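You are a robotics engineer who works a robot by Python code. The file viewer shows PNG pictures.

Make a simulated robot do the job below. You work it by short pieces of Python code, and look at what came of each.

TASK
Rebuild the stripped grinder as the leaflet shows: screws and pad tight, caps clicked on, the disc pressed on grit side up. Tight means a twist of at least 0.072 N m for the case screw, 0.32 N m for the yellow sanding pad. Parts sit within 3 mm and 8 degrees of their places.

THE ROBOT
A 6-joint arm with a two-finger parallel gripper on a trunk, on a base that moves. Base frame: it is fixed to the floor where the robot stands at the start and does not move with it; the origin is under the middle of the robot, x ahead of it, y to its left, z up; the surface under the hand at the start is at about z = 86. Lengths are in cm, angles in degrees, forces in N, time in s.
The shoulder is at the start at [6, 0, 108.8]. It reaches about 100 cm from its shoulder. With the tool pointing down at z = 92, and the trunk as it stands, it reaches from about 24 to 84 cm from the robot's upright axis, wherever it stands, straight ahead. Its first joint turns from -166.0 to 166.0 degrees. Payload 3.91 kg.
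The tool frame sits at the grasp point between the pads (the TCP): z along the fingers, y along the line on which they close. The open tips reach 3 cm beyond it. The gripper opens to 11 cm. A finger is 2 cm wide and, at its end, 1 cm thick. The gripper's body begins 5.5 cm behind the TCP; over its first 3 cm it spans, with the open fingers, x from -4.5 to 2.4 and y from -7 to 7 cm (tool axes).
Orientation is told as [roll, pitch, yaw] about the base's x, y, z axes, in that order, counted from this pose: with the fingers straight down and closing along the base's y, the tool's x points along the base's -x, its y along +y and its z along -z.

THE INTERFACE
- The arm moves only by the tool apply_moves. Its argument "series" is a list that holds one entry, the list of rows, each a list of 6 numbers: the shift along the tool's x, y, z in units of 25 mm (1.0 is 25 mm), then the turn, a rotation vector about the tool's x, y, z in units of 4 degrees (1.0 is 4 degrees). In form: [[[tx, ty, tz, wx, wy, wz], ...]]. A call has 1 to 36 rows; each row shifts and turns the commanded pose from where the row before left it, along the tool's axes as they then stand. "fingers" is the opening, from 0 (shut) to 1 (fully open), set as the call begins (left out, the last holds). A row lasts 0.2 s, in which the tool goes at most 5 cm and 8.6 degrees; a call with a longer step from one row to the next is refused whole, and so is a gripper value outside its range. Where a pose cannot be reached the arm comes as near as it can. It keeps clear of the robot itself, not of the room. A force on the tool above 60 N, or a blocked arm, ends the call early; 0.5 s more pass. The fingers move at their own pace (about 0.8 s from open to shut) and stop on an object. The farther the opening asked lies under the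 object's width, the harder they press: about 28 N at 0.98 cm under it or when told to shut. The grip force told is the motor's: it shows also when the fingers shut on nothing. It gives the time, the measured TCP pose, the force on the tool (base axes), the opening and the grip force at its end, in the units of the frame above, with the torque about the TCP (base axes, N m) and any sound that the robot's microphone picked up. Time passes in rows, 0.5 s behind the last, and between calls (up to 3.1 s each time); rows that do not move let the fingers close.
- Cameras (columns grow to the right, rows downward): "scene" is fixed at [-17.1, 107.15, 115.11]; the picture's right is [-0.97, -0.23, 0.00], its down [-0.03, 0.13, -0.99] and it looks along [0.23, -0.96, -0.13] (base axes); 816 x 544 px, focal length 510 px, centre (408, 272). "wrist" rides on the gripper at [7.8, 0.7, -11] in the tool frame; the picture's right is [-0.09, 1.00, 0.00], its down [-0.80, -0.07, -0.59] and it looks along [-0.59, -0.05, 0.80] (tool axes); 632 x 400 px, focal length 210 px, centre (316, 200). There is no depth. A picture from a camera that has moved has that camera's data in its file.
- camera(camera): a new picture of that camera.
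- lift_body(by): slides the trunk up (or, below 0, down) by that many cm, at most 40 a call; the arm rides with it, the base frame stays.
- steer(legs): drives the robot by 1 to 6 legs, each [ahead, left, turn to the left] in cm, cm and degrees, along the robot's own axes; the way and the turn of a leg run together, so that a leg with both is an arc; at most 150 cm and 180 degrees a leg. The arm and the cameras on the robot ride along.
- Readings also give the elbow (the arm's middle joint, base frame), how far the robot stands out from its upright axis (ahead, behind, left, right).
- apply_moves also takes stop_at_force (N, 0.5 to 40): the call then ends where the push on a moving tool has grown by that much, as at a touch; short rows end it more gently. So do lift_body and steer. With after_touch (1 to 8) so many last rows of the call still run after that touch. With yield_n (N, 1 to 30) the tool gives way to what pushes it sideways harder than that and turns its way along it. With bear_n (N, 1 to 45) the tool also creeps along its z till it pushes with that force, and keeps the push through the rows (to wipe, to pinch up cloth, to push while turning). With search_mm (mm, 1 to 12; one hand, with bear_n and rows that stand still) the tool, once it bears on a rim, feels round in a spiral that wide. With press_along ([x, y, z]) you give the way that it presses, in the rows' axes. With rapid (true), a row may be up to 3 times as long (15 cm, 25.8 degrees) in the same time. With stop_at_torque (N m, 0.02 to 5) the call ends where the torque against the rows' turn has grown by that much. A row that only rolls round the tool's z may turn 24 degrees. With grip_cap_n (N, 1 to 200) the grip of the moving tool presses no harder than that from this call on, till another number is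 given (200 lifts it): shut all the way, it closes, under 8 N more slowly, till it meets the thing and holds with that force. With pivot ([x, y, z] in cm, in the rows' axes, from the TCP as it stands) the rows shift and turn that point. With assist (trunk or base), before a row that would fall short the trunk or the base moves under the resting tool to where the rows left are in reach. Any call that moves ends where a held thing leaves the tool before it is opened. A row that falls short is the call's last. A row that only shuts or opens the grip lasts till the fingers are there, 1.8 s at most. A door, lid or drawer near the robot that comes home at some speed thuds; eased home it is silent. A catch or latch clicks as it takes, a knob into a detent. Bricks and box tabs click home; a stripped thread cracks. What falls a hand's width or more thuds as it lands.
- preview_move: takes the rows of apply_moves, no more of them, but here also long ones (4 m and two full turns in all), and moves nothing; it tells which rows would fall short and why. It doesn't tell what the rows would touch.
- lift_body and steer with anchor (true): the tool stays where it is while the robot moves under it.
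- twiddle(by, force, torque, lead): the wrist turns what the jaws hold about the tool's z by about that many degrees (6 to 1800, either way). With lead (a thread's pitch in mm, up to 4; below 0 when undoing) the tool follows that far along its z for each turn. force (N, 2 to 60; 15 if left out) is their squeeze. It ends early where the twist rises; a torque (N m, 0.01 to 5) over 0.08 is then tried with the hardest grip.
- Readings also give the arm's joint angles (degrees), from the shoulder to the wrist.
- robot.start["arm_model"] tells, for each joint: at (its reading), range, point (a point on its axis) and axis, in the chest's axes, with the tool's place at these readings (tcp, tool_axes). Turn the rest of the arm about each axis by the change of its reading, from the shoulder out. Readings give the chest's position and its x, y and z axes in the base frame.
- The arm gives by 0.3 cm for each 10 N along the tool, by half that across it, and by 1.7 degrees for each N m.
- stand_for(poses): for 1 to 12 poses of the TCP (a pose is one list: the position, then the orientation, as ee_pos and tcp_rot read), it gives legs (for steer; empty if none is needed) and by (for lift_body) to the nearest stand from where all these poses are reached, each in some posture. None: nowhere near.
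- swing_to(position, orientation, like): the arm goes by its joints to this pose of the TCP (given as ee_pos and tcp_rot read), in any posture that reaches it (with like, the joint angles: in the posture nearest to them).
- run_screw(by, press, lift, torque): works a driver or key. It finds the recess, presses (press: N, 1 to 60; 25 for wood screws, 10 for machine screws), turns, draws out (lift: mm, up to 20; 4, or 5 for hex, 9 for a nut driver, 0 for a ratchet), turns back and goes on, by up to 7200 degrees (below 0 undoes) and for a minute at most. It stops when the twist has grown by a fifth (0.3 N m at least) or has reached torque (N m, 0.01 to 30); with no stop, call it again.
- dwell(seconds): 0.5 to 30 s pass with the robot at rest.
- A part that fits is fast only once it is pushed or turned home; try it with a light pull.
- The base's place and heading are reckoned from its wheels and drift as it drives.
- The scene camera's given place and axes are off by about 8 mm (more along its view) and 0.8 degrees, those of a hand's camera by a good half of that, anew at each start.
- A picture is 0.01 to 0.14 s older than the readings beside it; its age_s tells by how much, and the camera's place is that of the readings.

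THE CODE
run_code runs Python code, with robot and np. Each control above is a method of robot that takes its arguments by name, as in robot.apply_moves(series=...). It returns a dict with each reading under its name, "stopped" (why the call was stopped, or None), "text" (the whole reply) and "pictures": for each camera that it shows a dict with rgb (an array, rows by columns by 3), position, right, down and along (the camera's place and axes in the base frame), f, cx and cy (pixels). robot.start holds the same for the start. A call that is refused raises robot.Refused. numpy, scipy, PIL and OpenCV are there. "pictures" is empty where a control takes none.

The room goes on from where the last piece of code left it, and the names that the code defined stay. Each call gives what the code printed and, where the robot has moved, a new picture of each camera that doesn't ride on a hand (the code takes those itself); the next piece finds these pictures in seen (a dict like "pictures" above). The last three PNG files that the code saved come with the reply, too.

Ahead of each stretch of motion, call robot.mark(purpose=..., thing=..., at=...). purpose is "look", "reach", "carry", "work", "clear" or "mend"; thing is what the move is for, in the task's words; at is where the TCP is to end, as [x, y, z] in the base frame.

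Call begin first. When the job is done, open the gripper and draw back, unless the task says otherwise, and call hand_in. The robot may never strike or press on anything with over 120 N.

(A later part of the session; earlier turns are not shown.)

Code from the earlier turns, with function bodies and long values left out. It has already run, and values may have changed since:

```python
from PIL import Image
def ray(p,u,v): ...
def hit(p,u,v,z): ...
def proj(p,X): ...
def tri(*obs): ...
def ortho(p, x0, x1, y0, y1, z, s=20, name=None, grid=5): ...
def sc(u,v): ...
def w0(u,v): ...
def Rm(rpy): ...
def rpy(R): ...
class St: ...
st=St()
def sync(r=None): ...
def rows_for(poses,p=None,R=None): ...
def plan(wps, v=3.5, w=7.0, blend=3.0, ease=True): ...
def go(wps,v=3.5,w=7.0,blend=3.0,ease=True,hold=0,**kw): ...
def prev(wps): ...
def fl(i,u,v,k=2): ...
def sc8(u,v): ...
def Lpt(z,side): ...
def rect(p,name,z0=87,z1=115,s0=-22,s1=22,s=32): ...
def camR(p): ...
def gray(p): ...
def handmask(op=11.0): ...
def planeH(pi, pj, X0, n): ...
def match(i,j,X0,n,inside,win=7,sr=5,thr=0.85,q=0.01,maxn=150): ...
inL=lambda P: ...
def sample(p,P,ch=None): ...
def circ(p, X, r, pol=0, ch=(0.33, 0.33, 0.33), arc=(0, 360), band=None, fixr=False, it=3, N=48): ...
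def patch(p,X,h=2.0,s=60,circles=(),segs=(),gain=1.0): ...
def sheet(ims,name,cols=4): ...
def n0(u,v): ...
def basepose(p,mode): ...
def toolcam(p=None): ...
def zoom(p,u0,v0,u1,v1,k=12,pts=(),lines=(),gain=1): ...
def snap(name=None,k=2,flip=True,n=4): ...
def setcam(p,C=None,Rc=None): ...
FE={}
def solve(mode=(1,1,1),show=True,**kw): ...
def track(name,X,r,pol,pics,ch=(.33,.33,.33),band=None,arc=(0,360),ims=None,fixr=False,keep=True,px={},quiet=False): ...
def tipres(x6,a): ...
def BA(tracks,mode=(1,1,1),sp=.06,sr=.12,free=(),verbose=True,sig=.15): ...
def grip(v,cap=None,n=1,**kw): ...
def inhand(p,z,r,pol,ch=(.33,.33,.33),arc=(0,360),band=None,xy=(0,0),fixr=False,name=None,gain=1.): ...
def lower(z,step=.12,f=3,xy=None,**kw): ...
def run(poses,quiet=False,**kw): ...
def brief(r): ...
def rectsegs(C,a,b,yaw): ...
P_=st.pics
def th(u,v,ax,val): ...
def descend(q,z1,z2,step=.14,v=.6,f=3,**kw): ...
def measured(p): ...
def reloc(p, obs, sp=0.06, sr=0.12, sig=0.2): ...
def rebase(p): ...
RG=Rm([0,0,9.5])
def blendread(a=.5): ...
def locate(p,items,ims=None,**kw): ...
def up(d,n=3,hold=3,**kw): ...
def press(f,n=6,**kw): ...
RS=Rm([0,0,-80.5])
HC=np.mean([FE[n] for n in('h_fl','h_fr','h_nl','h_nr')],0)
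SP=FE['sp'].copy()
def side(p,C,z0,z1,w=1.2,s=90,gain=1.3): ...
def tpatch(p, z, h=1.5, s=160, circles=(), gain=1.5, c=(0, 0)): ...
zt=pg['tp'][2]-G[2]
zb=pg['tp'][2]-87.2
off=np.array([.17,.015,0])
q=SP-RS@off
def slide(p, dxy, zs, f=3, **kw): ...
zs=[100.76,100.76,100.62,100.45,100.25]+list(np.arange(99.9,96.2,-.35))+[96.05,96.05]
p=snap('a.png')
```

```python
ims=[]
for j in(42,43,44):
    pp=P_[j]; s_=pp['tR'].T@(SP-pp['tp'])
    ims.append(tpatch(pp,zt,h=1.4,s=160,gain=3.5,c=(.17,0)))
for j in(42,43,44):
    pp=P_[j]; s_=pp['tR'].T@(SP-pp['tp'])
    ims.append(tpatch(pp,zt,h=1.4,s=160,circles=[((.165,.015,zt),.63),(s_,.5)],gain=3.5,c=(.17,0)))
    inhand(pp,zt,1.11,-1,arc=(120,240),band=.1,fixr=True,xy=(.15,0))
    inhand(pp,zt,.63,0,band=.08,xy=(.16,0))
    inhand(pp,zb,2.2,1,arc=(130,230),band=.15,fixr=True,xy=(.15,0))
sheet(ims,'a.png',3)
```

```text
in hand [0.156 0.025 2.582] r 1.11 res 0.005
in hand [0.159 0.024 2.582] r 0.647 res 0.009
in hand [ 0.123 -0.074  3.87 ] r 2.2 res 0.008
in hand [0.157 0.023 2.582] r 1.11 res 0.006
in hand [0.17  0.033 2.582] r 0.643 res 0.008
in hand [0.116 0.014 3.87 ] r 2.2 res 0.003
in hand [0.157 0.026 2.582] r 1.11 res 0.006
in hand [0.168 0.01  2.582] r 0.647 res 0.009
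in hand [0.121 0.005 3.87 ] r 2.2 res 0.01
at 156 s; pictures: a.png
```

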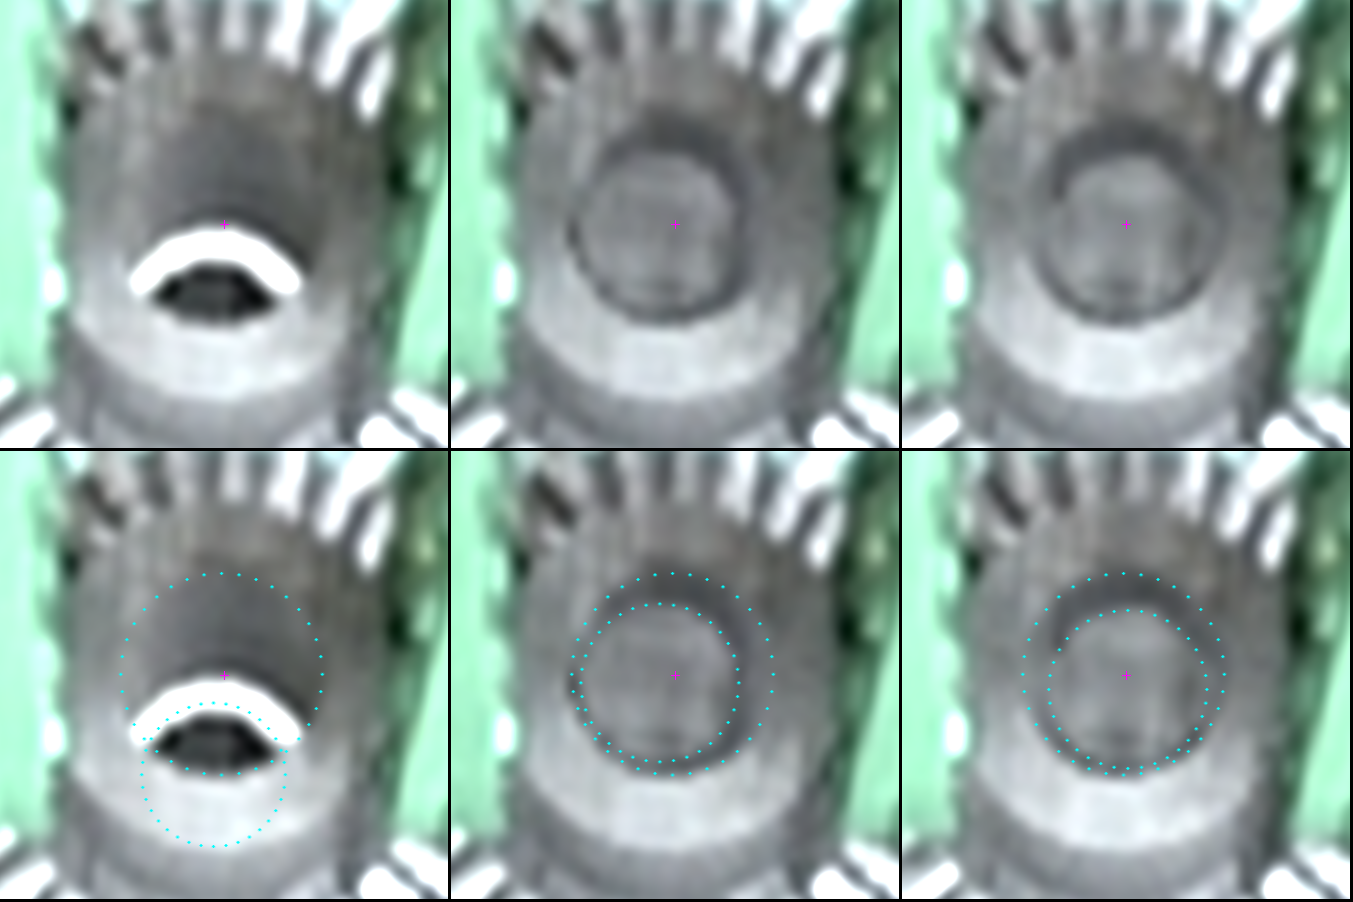

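```python
zs=[100.76,100.76,100.62,100.45,100.25]+list(np.arange(99.9,96.2,-.35))+[96.05,96.05]
r=slide(p,(.012,-.048),zs,f=4)
p=snap('a.png')
locate(p,[('h_fl',.26,1),('h_nl',.26,1)]); print('spindle in tool',p['tR'].T@(np.array([SP[0],SP[1],p['tp'][2]-3.8])-p['tp']))
```

```text
t=159.8 | ee_pos=[45.83, -18.85, 96.1] | tcp_rot=[0.2, 0.3, -80.4] | wrist_force=[-0.1, 0.7, -1.2] | ft_torque=[0.02, 0.0, -0.02] | opening=1.99 | grasp_force=28.1
    cmd [ 45.719 -18.807  96.05 ] [  0.197   0.181 -80.354]
pic 45
  h_fl [0.029 0.031 0.   ] 0.28 0.005
  h_nl [0.06  0.047 0.   ] 0.277 0.004
reloc [ 45.728 -18.871  96.08 ] [  0.171   0.244 -80.394] shift [-0.049 -0.018  0.026  0.001  0.015  0.019] res [ 0.2 -0.1 -0.5  0.3]
spindle in tool [0.218 0.028 3.801]
at 160 s; pictures: scene, a.png
```

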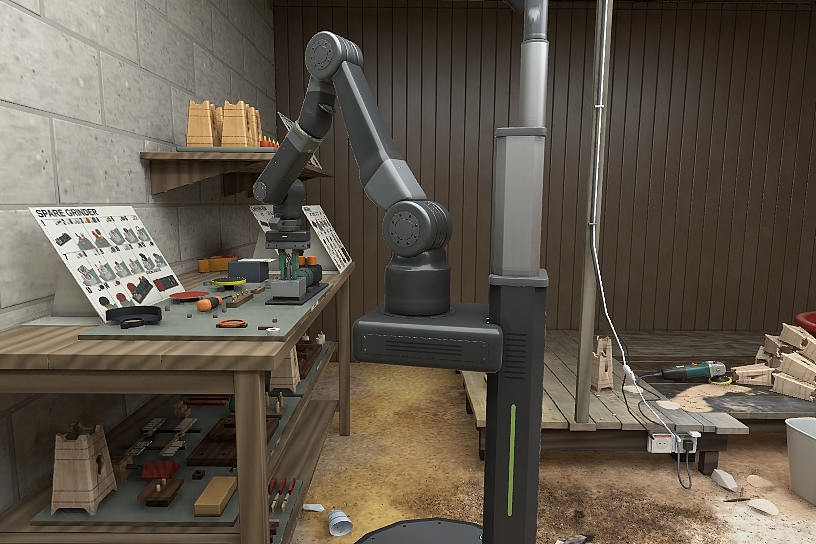

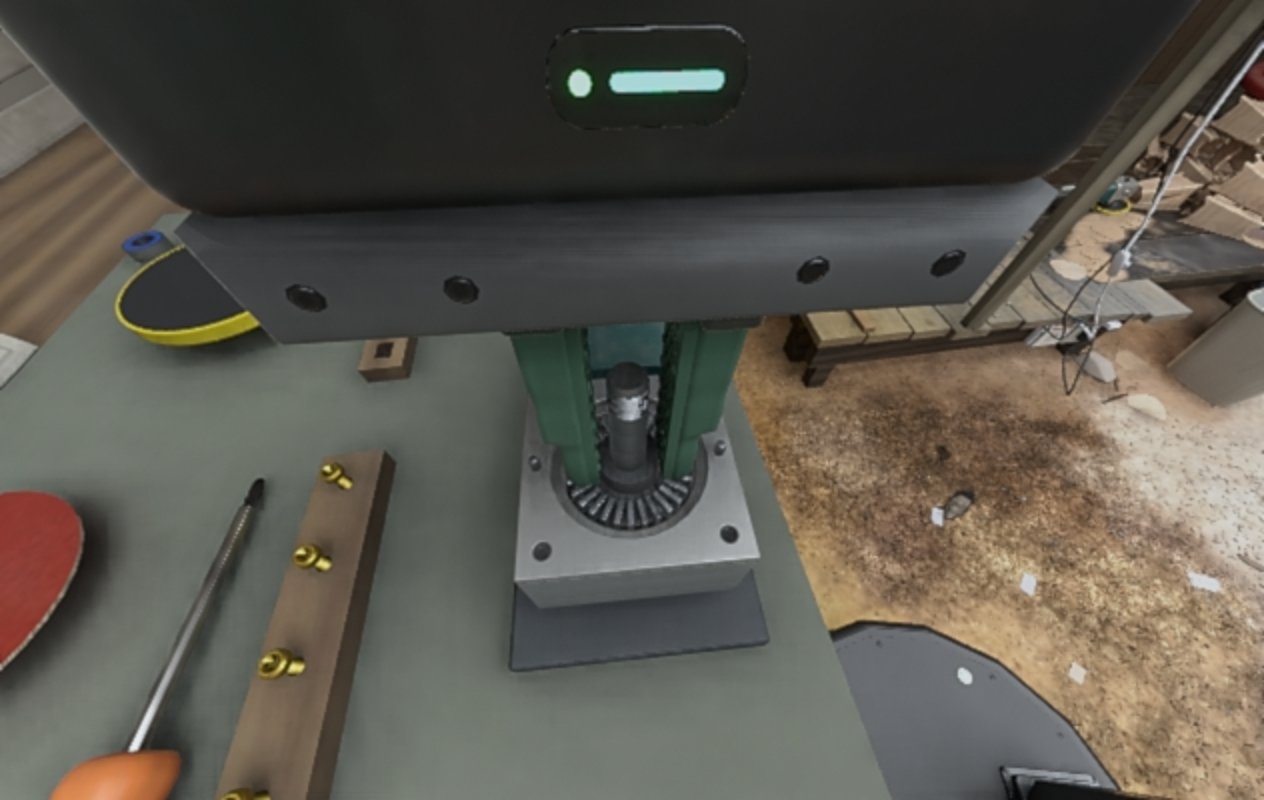

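```python
robot.mark(purpose='clear',thing='gear',at=[45.73,-18.85,103])
grip(0.235)
p=snap()
locate(p,[('h_fl',.26,1),('h_nl',.26,1)])
ims=[]
for z in(92.9,93.1,93.3,93.5):
    X=np.array([SP[0],SP[1],z]); ims.append(patch(p,X,h=3,s=60,circles=[(X,1.11)],gain=2.2))
sheet(ims,'a.png')
OR=FE['oring']; print(OR)
sheet([patch(P_[j],OR,h=4.5,s=45,circles=[(OR,2.7),(OR,2.3)]) for j in(17,18,31,32)]+[side(P_[j],OR,85,91,w=3.5,s=55) for j in(18,32)],'b.png',4)
```

```text
t=161.0 | ee_pos=[45.68, -18.87, 96.23] | tcp_rot=[0.2, 0.3, -80.4] | wrist_force=[-0.1, -0.4, 0.3] | ft_torque=[0.03, 0.02, -0.01] | opening=2.58 | grasp_force=0.0
    mean force: [0.1, 0.21, -0.37]
pic 46
  h_fl [ 0.017 -0.037  0.   ] 0.282 0.004
  h_nl [-0.015 -0.034  0.   ] 0.278 0.001
reloc [ 45.685 -18.839  96.099] [  0.185   0.263 -80.395] shift [ 0.007  0.038 -0.035 -0.    -0.001  0.006] res [-0.4 -0.3  0.5 -0.1]
[44.519 11.179 88.241]
at 161 s; pictures: scene, a.png, b.png
```

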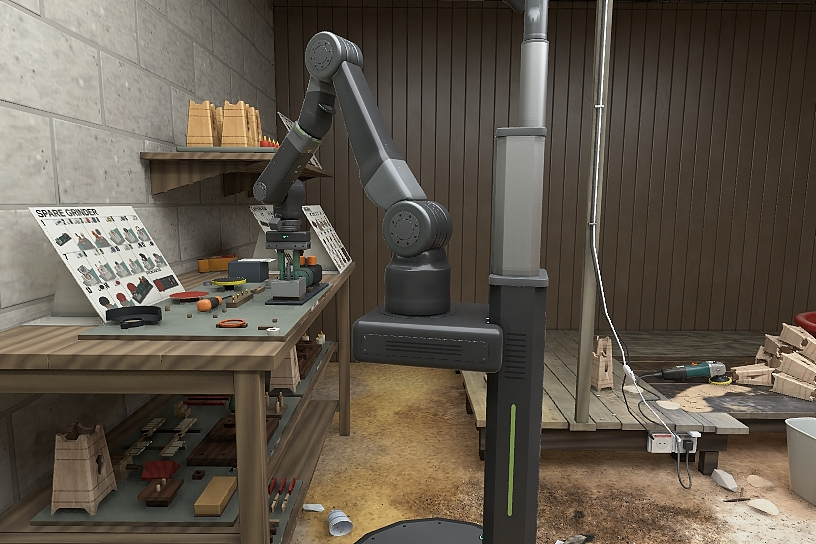

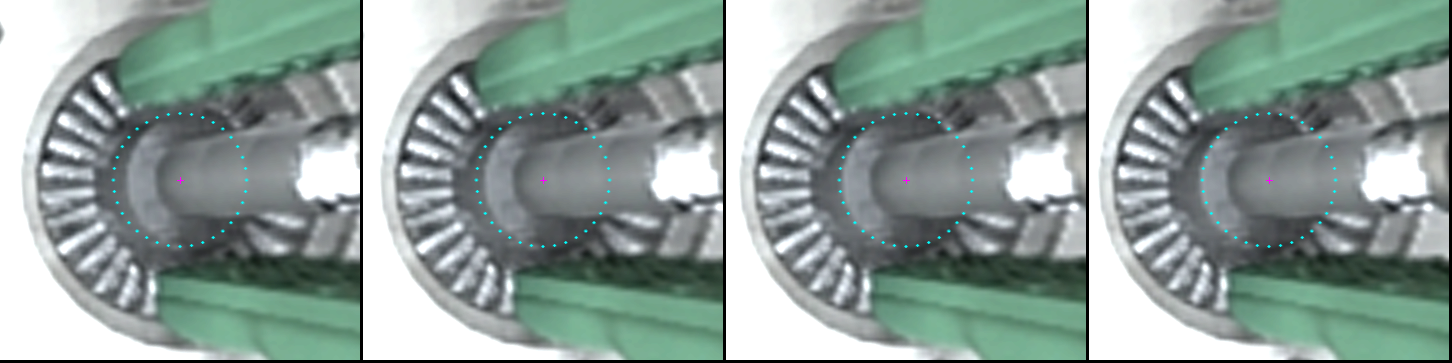

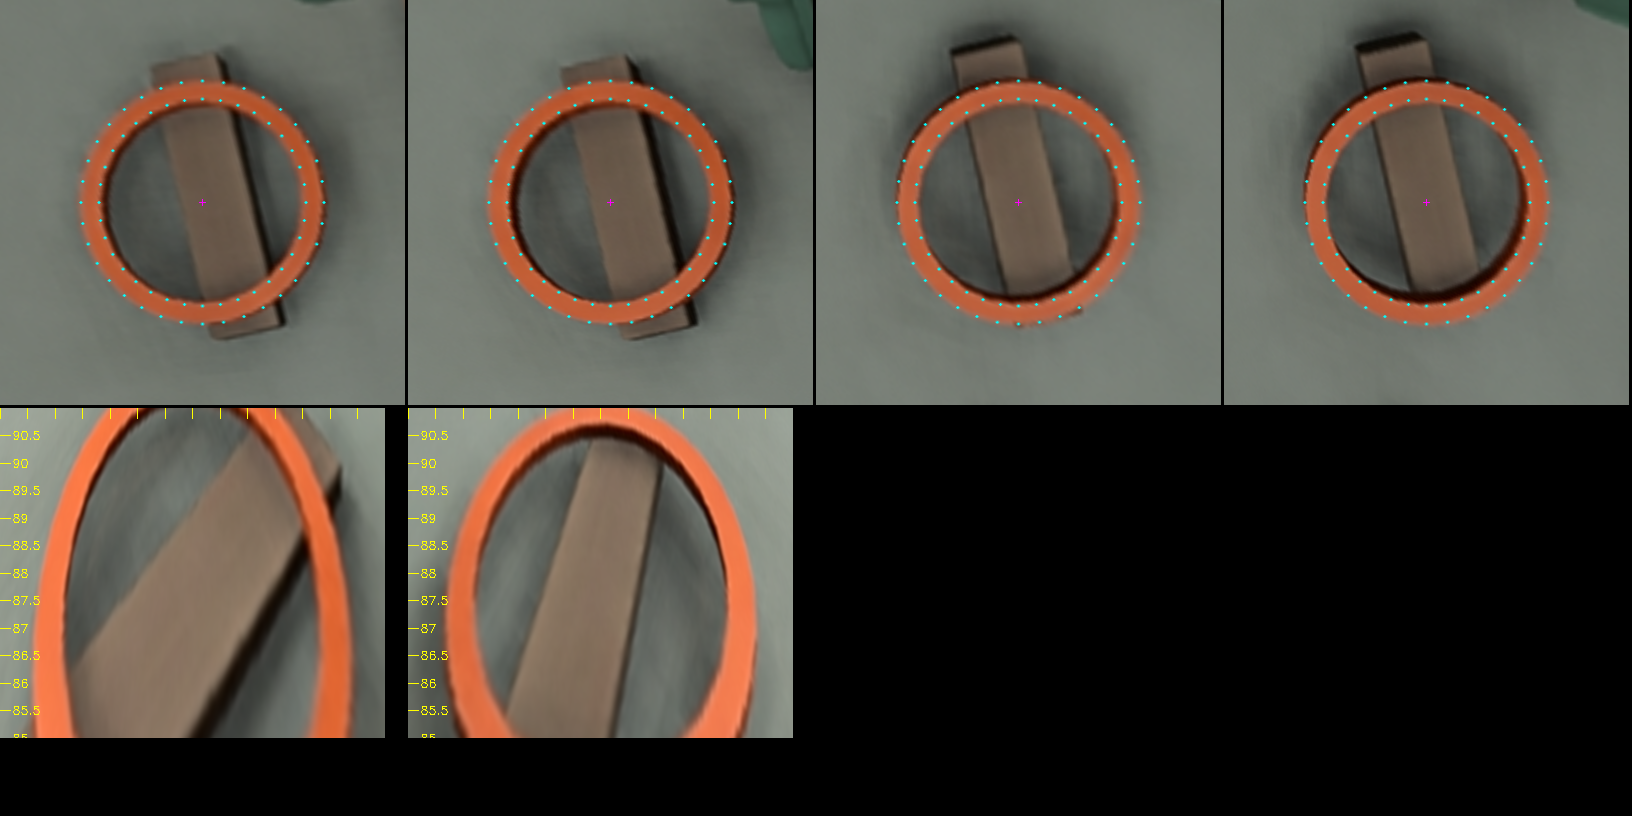

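```python
def zfit(p,xy,r,pol,z0,arc,ch=(.33,.33,.33),dz=.5):
    # height of a circle of known axis and radius
    th=np.radians(np.linspace(arc[0],arc[1],30)); zs=np.linspace(z0-dz,z0+dz,101); out=[]
    for z in zs:
        U=np.c_[np.cos(th),np.sin(th),0*th]; X=np.array([xy[0],xy[1],z])
        out.append(pol*(sample(p,X+U*(r+.03),ch)-sample(p,X+U*(r-.03),ch)).mean())
    return round(zs[np.argmax(out)],3),round(max(out),1)
locate(P_[38],[('h_fl',.26,1),('h_nl',.26,1)])
for j in(38,41,42,43):
    print('washer outer near edge',j,zfit(P_[j],SP,1.2,1,91.7,(60,140),ch=(-.5,-.5,1),dz=.8),'inner',zfit(P_[j],SP,.6,-1,91.9,(60,140),ch=(-.5,-.5,1),dz=.8))
for j in(5,6,19,23,34,35):
    d=P_[j]['position']-SP; a=np.degrees(np.arctan2(d[1],d[0]))
    print('spindle foot',j,zfit(P_[j],SP,.6,1,91.6,(a-50,a+50),dz=.6), 'floor edge',zfit(P_[j],SP,2.35,-1,91.6,(a+120,a+160),dz=.6),'ledge',zfit(P_[j],SP,2.75,-1,92.9,(a+120,a+160),dz=.3))
p2=snap()
p2['cp'],p2['cR']=p['cp'],p['cR']; setcam(p2,p['position'],camR(p))
for j in(45,46,47): print('hub',j,zfit(P_[j],SP,1.11,-1,93.3,(50,150)),zfit(P_[j],SP,.62,1,93.3,(50,150)))
sheet([zoom(P_[j],285,120,350,200,7,gain=2) for j in(45,46,47)],'a.png')
```

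```text
h_fl [0.025 0.001 0.   ] 0.283 0.007
  h_nl [-0.005  0.006  0.   ] 0.278 0.0
reloc [ 45.745 -18.661  96.087] [  0.38   -0.349 -80.39 ] shift [-0.009 -0.01  -0.017 -0.006  0.003  0.01 ] res [-0.4 -0.1  0.3  0.1]
washer outer near edge 38 (np.float64(91.636), np.float64(9.4)) inner (np.float64(91.676), np.float64(8.6))
washer outer near edge 41 (np.float64(91.716), np.float64(13.6)) inner (np.float64(91.596), np.float64(11.5))
washer outer near edge 42 (np.float64(91.716), np.float64(13.8)) inner (np.float64(91.612), np.float64(10.8))
washer outer near edge 43 (np.float64(91.668), np.float64(11.3)) inner (np.float64(91.548), np.float64(10.2))
spindle foot 5 (np.float64(91.6), np.float64(26.4)) floor edge (np.float64(91.636), np.float64(25.3)) ledge (np.float64(92.942), np.float64(26.2))
spindle foot 6 (np.float64(91.552), np.float64(24.9)) floor edge (np.float64(91.504), np.float64(25.0)) ledge (np.float64(92.948), np.float64(38.0))
spindle foot 19 (np.float64(91.564), np.float64(30.8)) floor edge (np.float64(91.624), np.float64(27.7)) ledge (np.float64(92.972), np.float64(27.8))
spindle foot 23 (np.float64(91.576), np.float64(24.4)) floor edge (np.float64(91.636), np.float64(24.2)) ledge (np.float64(92.966), np.float64(20.6))
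spindle foot 34 (np.float64(91.48), np.float64(17.9)) floor edge (np.float64(91.504), np.float64(8.8)) ledge (np.float64(92.882), np.float64(11.5))
spindle foot 35 (np.float64(91.492), np.float64(18.2)) floor edge (np.float64(91.528), np.float64(6.1)) ledge (np.float64(92.6), np.float64(-0.8))
pic 47
hub 45 (np.float64(93.64), np.float64(9.7)) (np.float64(93.53), np.float64(8.5))
hub 46 (np.float64(93.4), np.float64(13.2)) (np.float64(93.3), np.float64(11.1))
hub 47 (np.float64(93.4), np.float64(13.0)) (np.float64(93.31), np.float64(11.0))
at 161 s; pictures: a.png
```

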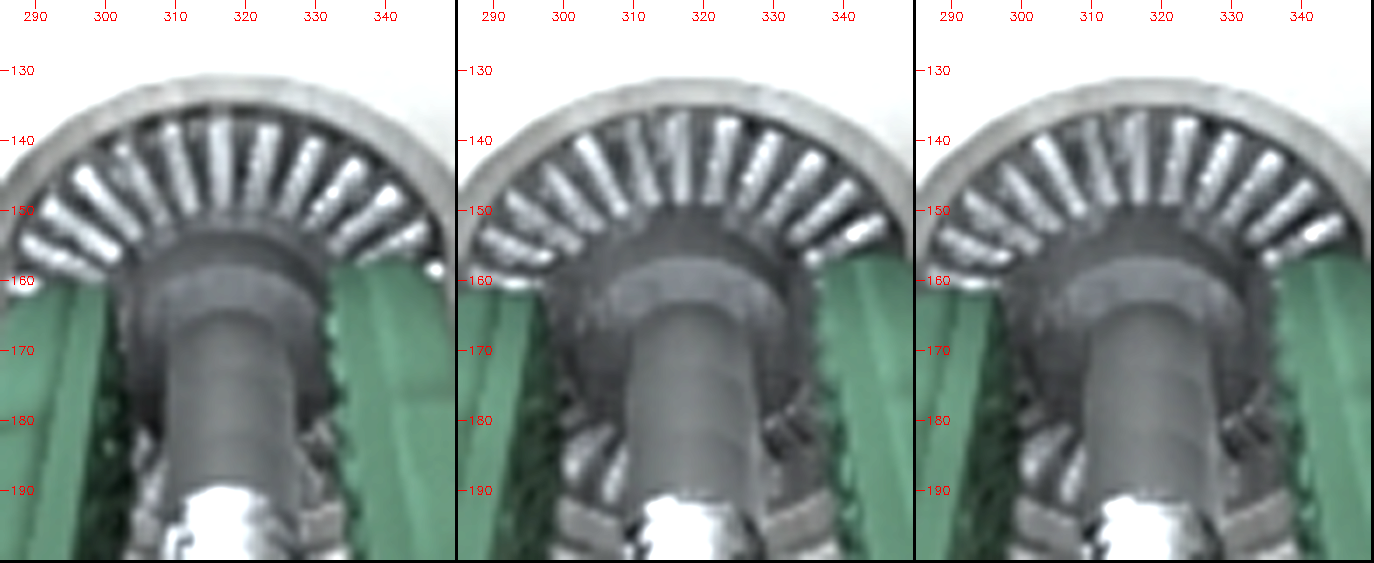

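```python
rebase(p); OR=FE['oring'].copy()
robot.mark(purpose='reach',thing='orange seal ring',at=[OR[0],OR[1],95])
ps=plan([([st.p[0],st.p[1],103.5],None),([45,-2,102],[0,0,-10]),([OR[0],OR[1],98],RG),([OR[0],OR[1],95],RG)],v=3.2,w=8,blend=2)
run(ps[:4],quiet=True); run(ps[4:],fingers=0.6)
p=snap('a.png'); i=len(P_)-1; p['cp'],p['cR']=measured(p); setcam(p)
ims=[]; track('oring',OR,2.7,-1,[i],ch=(1,-.5,-.5),band=.25,ims=ims)
X,e=tri(n0(511,10),fl(31,1192,681),fl(i,0,0)) if False else tri(n0(511,10),fl(31,1192,681)); print('spacer',X,e)
solve((.5,1,1),show=False); OR=FE['oring'].copy(); print(OR,p['tp'],rpy(p['tR']))
for j in(17,18,31,32,i):
    d=P_[j]['position']-OR; a=np.degrees(np.arctan2(d[1],d[0]))
    print(j,circ(P_[j],OR,2.26,1,(1,-.5,-.5),arc=(a-70,a+70),band=.12)[1],'bottom far inner',zfit(P_[j],OR,2.26,-1,87.95,(a+130,a+230),ch=(0,1,0),dz=.3),'near outer',zfit(P_[j],OR,2.7,1,87.95,(a-50,a+50),ch=(0,1,0),dz=.3))
sheet(ims,'b.png')
```

```text
t=166.3 | ee_pos=[44.74, 11.03, 94.76] | tcp_rot=[-0.4, -0.1, 9.3] | wrist_force=[0.4, -0.1, 1.0] | ft_torque=[0.0, 0.0, -0.01] | opening=6.57 | grasp_force=0.1
    cmd [44.519 11.179 95.   ] [0.  0.  9.5]
pic 48
oring 48 [44.492 11.098 88.241] 2.689 0.009
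spacer [33.762 13.758 88.171] [array([0.1, 0. ]), array([0. , 0.1])]
mode (0.5, 1, 1) cost 90.6 med px 0.039 tips [-0.027  0.091 -0.02 ] [-0.1 -0.2  0.1 -0.   0.1 -0.1 -0.3 -0.6  0.  -0.1  0.   0.2  0.1  0.1]
 dt [-0.554 -0.082  0.783] +- [0.03  0.02  0.048] dr [0.25  0.073 0.25 ] +- [0.052 0.078 0.053]
[44.517 11.165 88.238] [44.77  11.106 94.76 ] [-0.388 -0.121  9.254]
17 2.2371001502294368 bottom far inner (np.float64(87.872), np.float64(23.1)) near outer (np.float64(87.884), np.float64(14.0))
18 2.2437375983214367 bottom far inner (np.float64(87.908), np.float64(27.8)) near outer (np.float64(87.974), np.float64(22.8))
31 2.226989190026114 bottom far inner (np.float64(87.896), np.float64(25.7)) near outer (np.float64(87.956), np.float64(20.3))
32 2.2413760710397828 bottom far inner (np.float64(87.896), np.float64(27.7)) near outer (np.float64(87.98), np.float64(28.0))
48 2.2108883084643773 bottom far inner (np.float64(87.848), np.float64(12.4)) near outer (np.float64(87.968), np.float64(14.6))
at 166 s; pictures: scene, a.png, b.png
```

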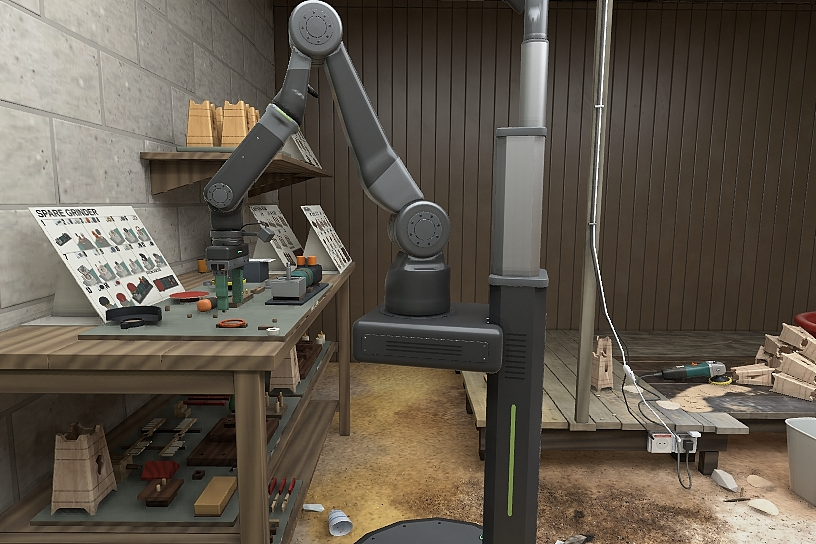

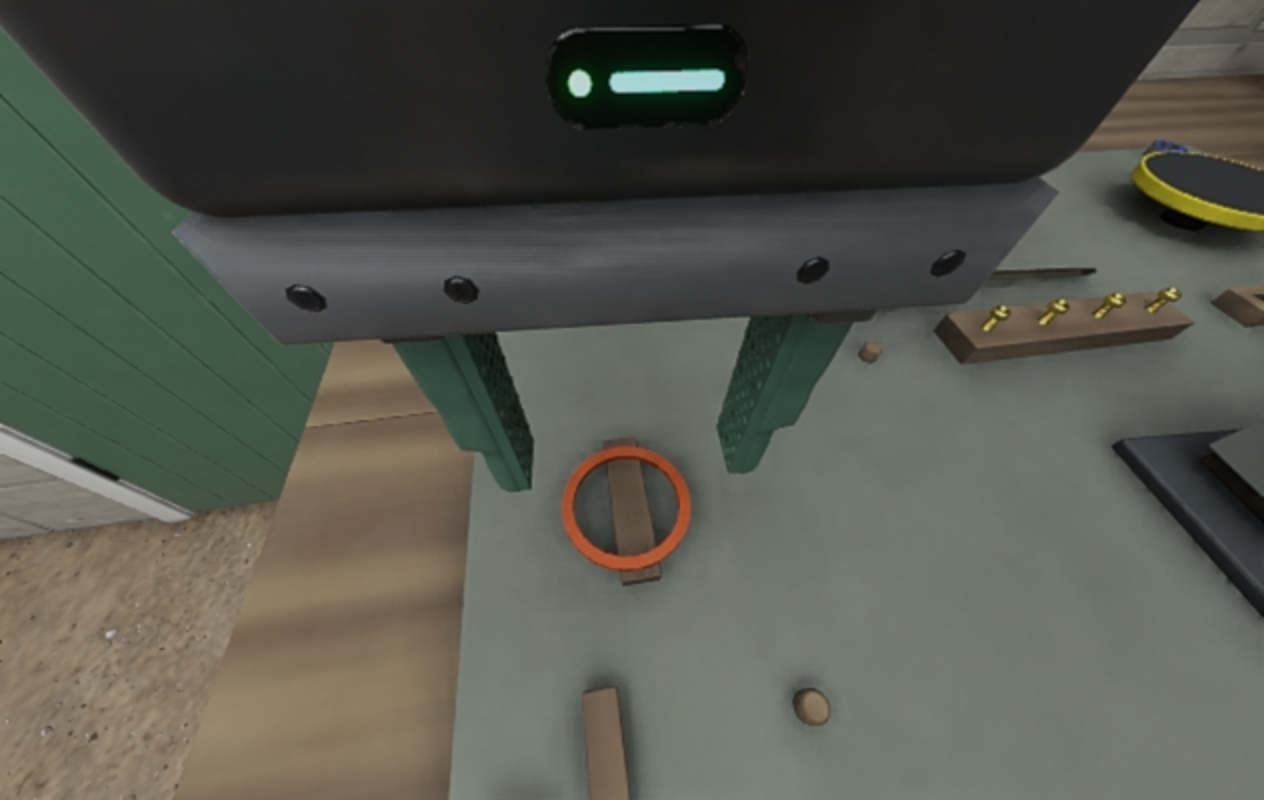

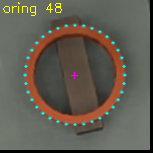

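```python
rebase(p)
robot.mark(purpose='reach',thing='orange seal ring',at=[OR[0],OR[1],91.02])
go([([OR[0],OR[1],92.5],RG),([OR[0],OR[1],91.02],RG)],v=1.1,blend=.7)
p=snap('a.png'); i=len(P_)-1
C,rr,res=circ(p,OR,2.7,-1,(1,-.5,-.5),band=.15); print(C,rr)
# ring's place in the tool frame from its known radius
for zt_ in(2.6,2.7,2.8,2.9): inhand(p,zt_,2.7,-1,ch=(1,-.5,-.5),band=.15); inhand(p,zt_,2.24,1,ch=(1,-.5,-.5),band=.15)
print(p['tp'],p['ee'],rpy(p['tR']))
```

```text
t=167.9 | ee_pos=[44.53, 11.2, 91.07] | tcp_rot=[0.0, 0.0, 9.3] | wrist_force=[0.7, -0.2, -0.6] | ft_torque=[0.03, -0.01, 0.01] | opening=6.57 | grasp_force=0.0
    cmd [44.517 11.165 91.02 ] [0.  0.  9.5]
pic 49
[44.461 11.133 88.238] 2.6991020069979528
in hand [ 0.179 -0.024  2.6  ] r 2.657 res 0.014
in hand [ 0.194 -0.022  2.6  ] r 2.153 res 0.008
in hand [ 0.124 -0.029  2.7  ] r 2.678 res 0.012
in hand [ 0.141 -0.027  2.7  ] r 2.169 res 0.008
in hand [ 0.068 -0.033  2.8  ] r 2.699 res 0.012
in hand [ 0.084 -0.032  2.8  ] r 2.187 res 0.009
in hand [ 0.013 -0.039  2.9  ] r 2.719 res 0.013
in hand [ 0.031 -0.036  2.9  ] r 2.203 res 0.011
[44.515 11.176 91.049] [44.53 11.2  91.07] [ 0.012 -0.018  9.376]
at 168 s; pictures: scene, a.png
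```

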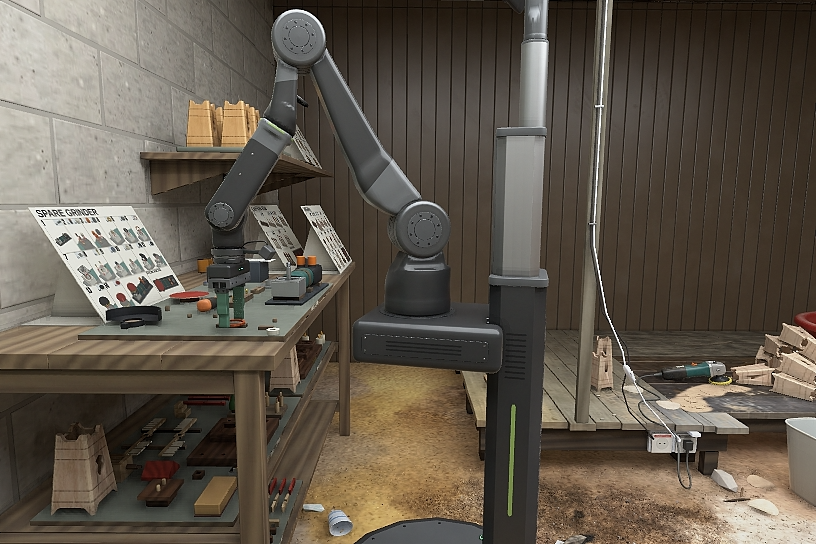

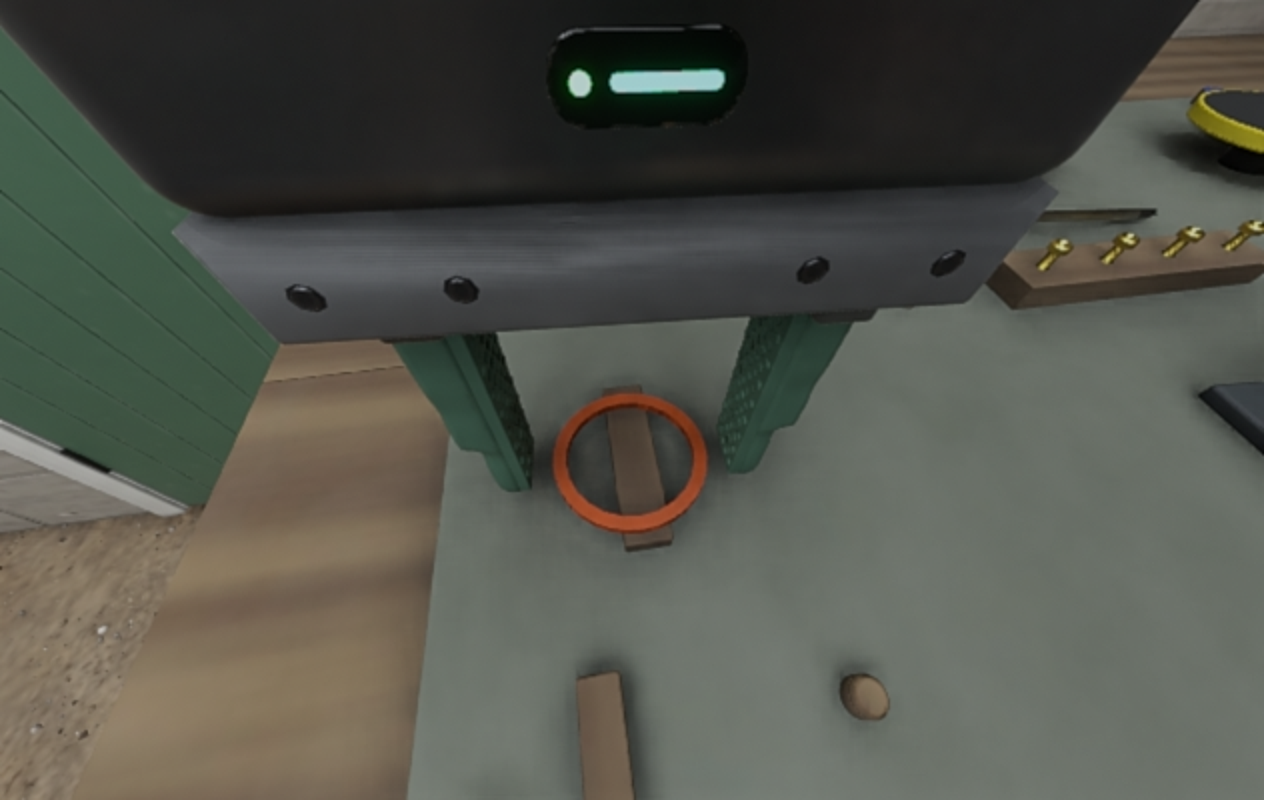

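```python
grip(0,cap=10); pg=snap('a.png')
inhand(pg,2.8,2.7,-1,ch=(1,-.5,-.5),band=.15); inhand(pg,2.8,2.2,1,ch=(1,-.5,-.5),band=.15)
```

```text
t=169.8 | ee_pos=[44.47, 11.33, 91.17] | tcp_rot=[0.0, 0.2, 9.4] | wrist_force=[-0.6, 2.2, 1.9] | ft_torque=[0.03, 0.01, 0.01] | opening=5.27 | grasp_force=7.8
    mean force: [-0.07, -0.14, 0.61]
pic 50
in hand [0.08  0.013 2.8  ] r 2.686 res 0.013
in hand [0.123 0.028 2.8  ] r 2.152 res 0.018
at 170 s; pictures: scene, a.png
```

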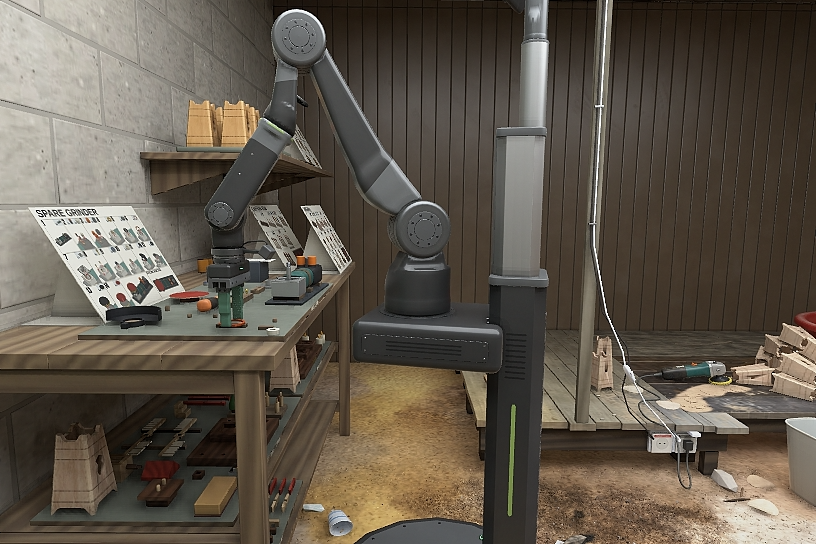

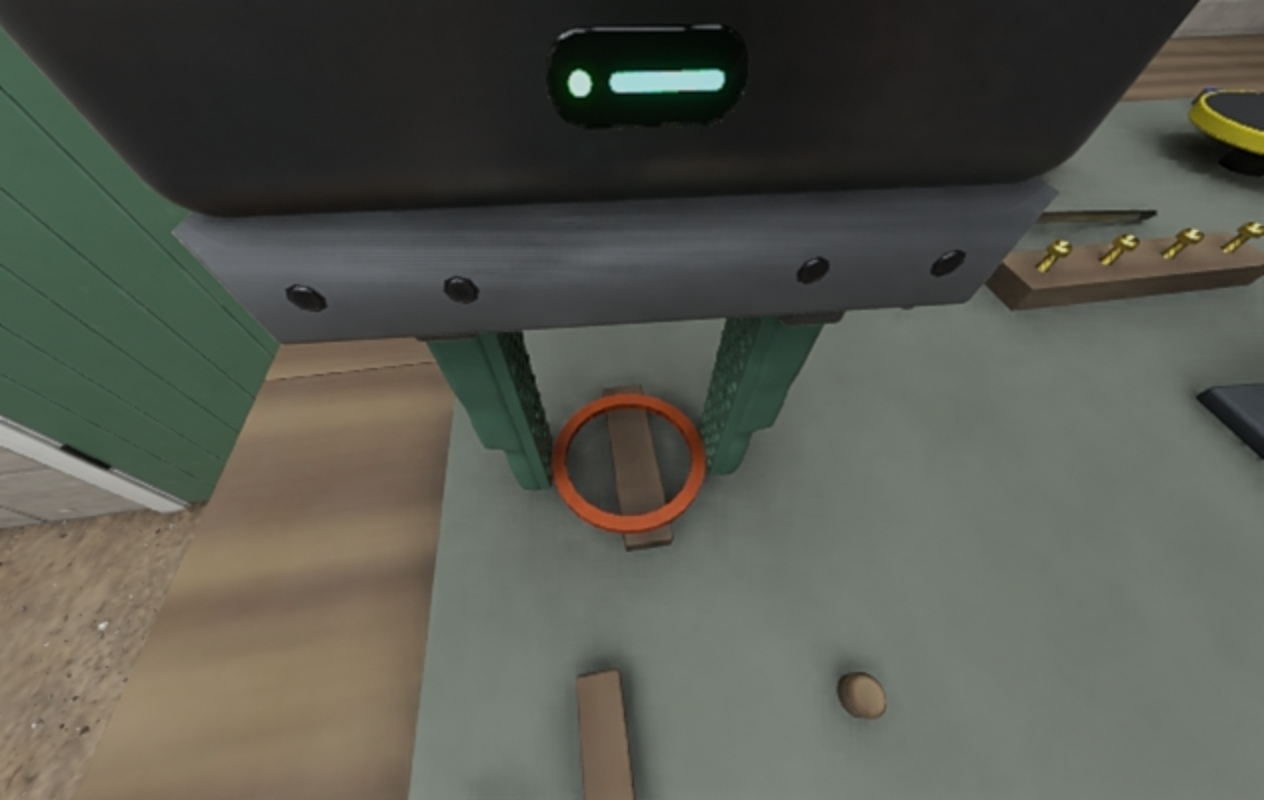

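```python
q=SP-RG@np.array([.07,.01,0])
robot.mark(purpose='carry',thing='orange seal ring',at=[q[0],q[1],97.4])
go([([OR[0],OR[1],95],RG),([45.3,-9,102.5],RG),([q[0],q[1],103.5],RG),([q[0],q[1],97.4],RG)],v=2.6,blend=2)
p=snap('a.png')
ims=[]; locate(p,[('h_nl',.26,1),('h_nr',.26,1),('h_fl',.26,1),('h_fr',.26,1)],ims); sheet(ims,'b.png')
a=inhand(p,2.8,2.7,-1,ch=(1,-.5,-.5),band=.15,name='c.png')
print('seat in tool',p['tR'].T@(np.array([HC[0],HC[1],93.29])-p['tp']))
```

```text
t=174.3 | ee_pos=[45.82, -18.7, 97.58] | tcp_rot=[0.1, 0.2, 9.4] | wrist_force=[0.2, -0.4, -1.3] | ft_torque=[0.01, 0.01, -0.01] | opening=5.27 | grasp_force=8.0
    cmd [ 45.798 -18.632  97.4  ] [0.  0.  9.5]
pic 51
  h_nl [-0.064 -0.04   0.   ] 0.277 0.005
  h_nr [-0.055 -0.028  0.   ] 0.278 0.006
  h_fl [-0.06  -0.056  0.   ] 0.263 0.009
  h_fr [-0.049 -0.038  0.   ] 0.278 0.006
reloc [ 45.816 -18.629  97.513] [0.115 0.205 9.465] shift [ 0.052  0.041  0.007  0.018 -0.006  0.007] res [-0.2  0.5 -0.1  0.1  0.4  0.   0.2 -0.3]
in hand [0.105 0.019 2.8  ] r 2.682 res 0.014
seat in tool [0.071 0.002 4.224]
at 174 s; pictures: scene, a.png, b.png, c.png
```

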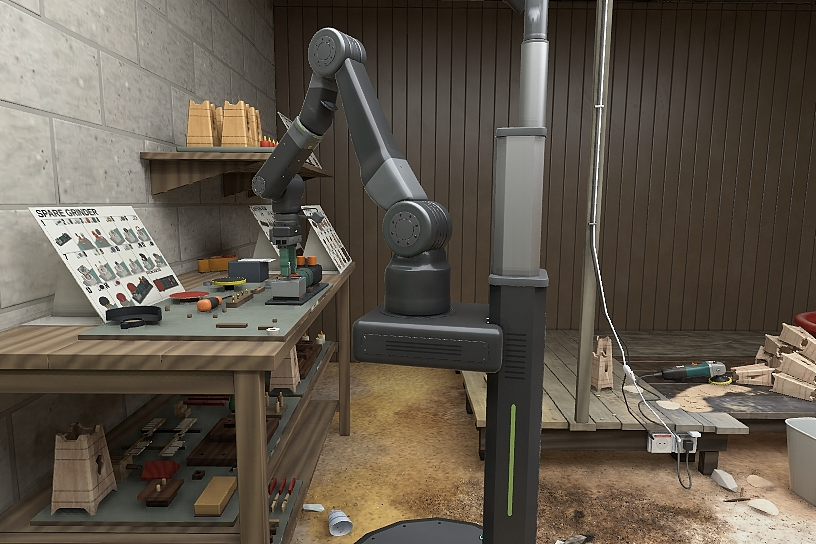

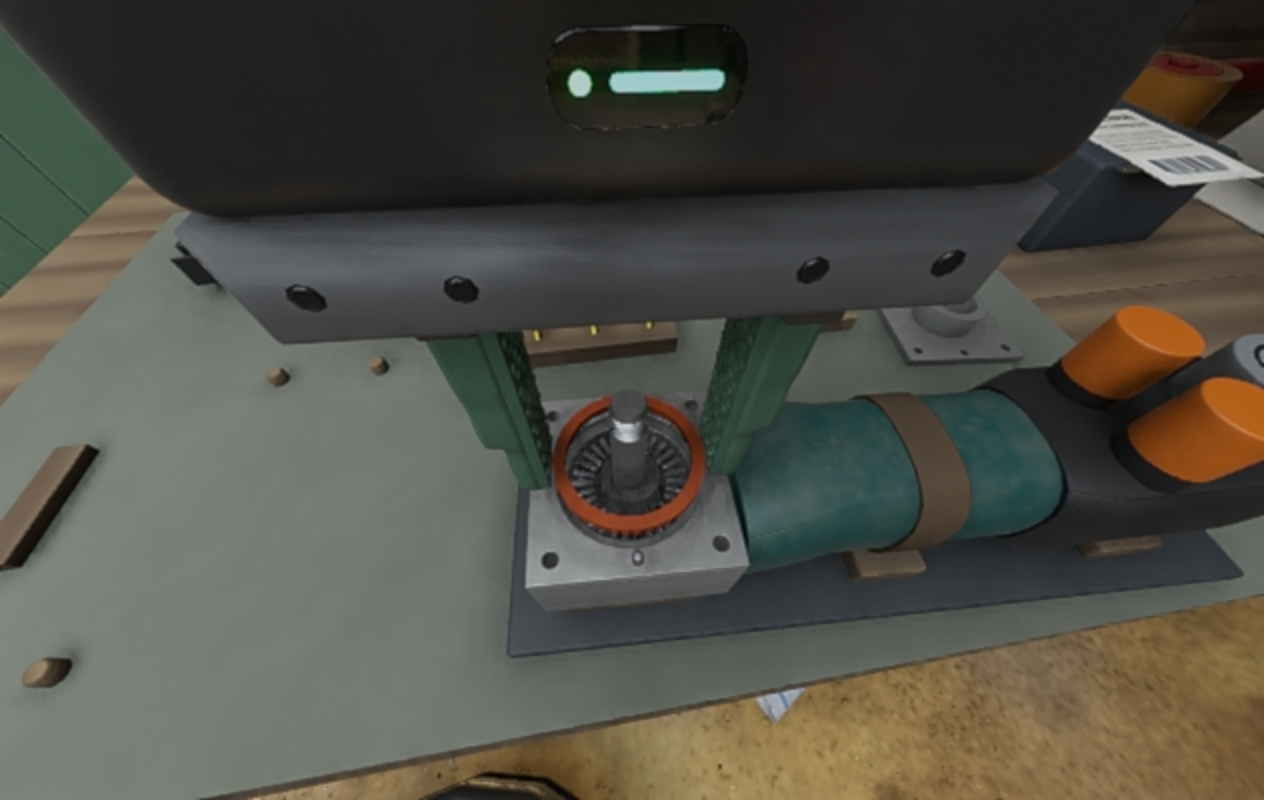

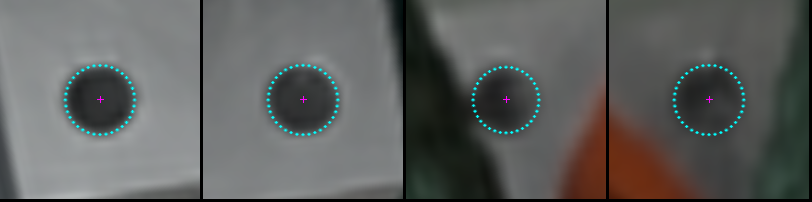

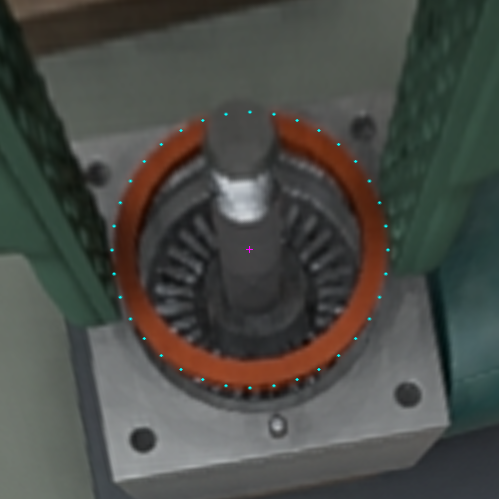

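```python
r=slide(p,(0,-.01),[97.2,96.9,96.7]+list(np.arange(96.6,95.9,-.08)),f=2.5)
p=snap('a.png')
ims=[]; locate(p,[('h_nl',.26,1),('h_nr',.26,1),('h_fr',.26,1)],ims)
a=inhand(p,2.8,2.7,-1,ch=(1,-.5,-.5),band=.15)
s_=p['tR'].T@(np.array([HC[0],HC[1],93.29])-p['tp']); print('seat in tool',s_)
Image.fromarray(tpatch(p,2.9,h=3.6,s=110,gain=1.5)).save('b.png')
```

```text
t=176.5 | ee_pos=[45.81, -18.51, 96.37] | tcp_rot=[0.0, 0.2, 9.4] | wrist_force=[0.8, -1.3, -0.6] | ft_torque=[-0.03, -0.02, 0.0] | opening=5.27 | grasp_force=8.3
    stopped in row 8: the force on the tool changed by as much as was asked; the commanded pose now lies on the row's line, as far along as the tool got
    cmd [ 45.818 -18.639  96.37 ] [0.115 0.205 9.465]
pic 52
  h_nl [-0.015  0.02   0.   ] 0.279 0.005
  h_nr [-0.009  0.025  0.   ] 0.28 0.005
  h_fr [-0.004  0.031  0.   ] 0.267 0.007
reloc [ 45.827 -18.588  96.381] [0.088 0.222 9.409] shift [ 0.009 -0.041  0.    -0.006  0.002 -0.012] res [-0.   0.2 -0.1  0.  -0.2 -0.2]
in hand [0.115 0.026 2.8  ] r 2.689 res 0.017
seat in tool [ 0.093 -0.033  3.091]
at 176 s; pictures: scene, a.png, b.png
```

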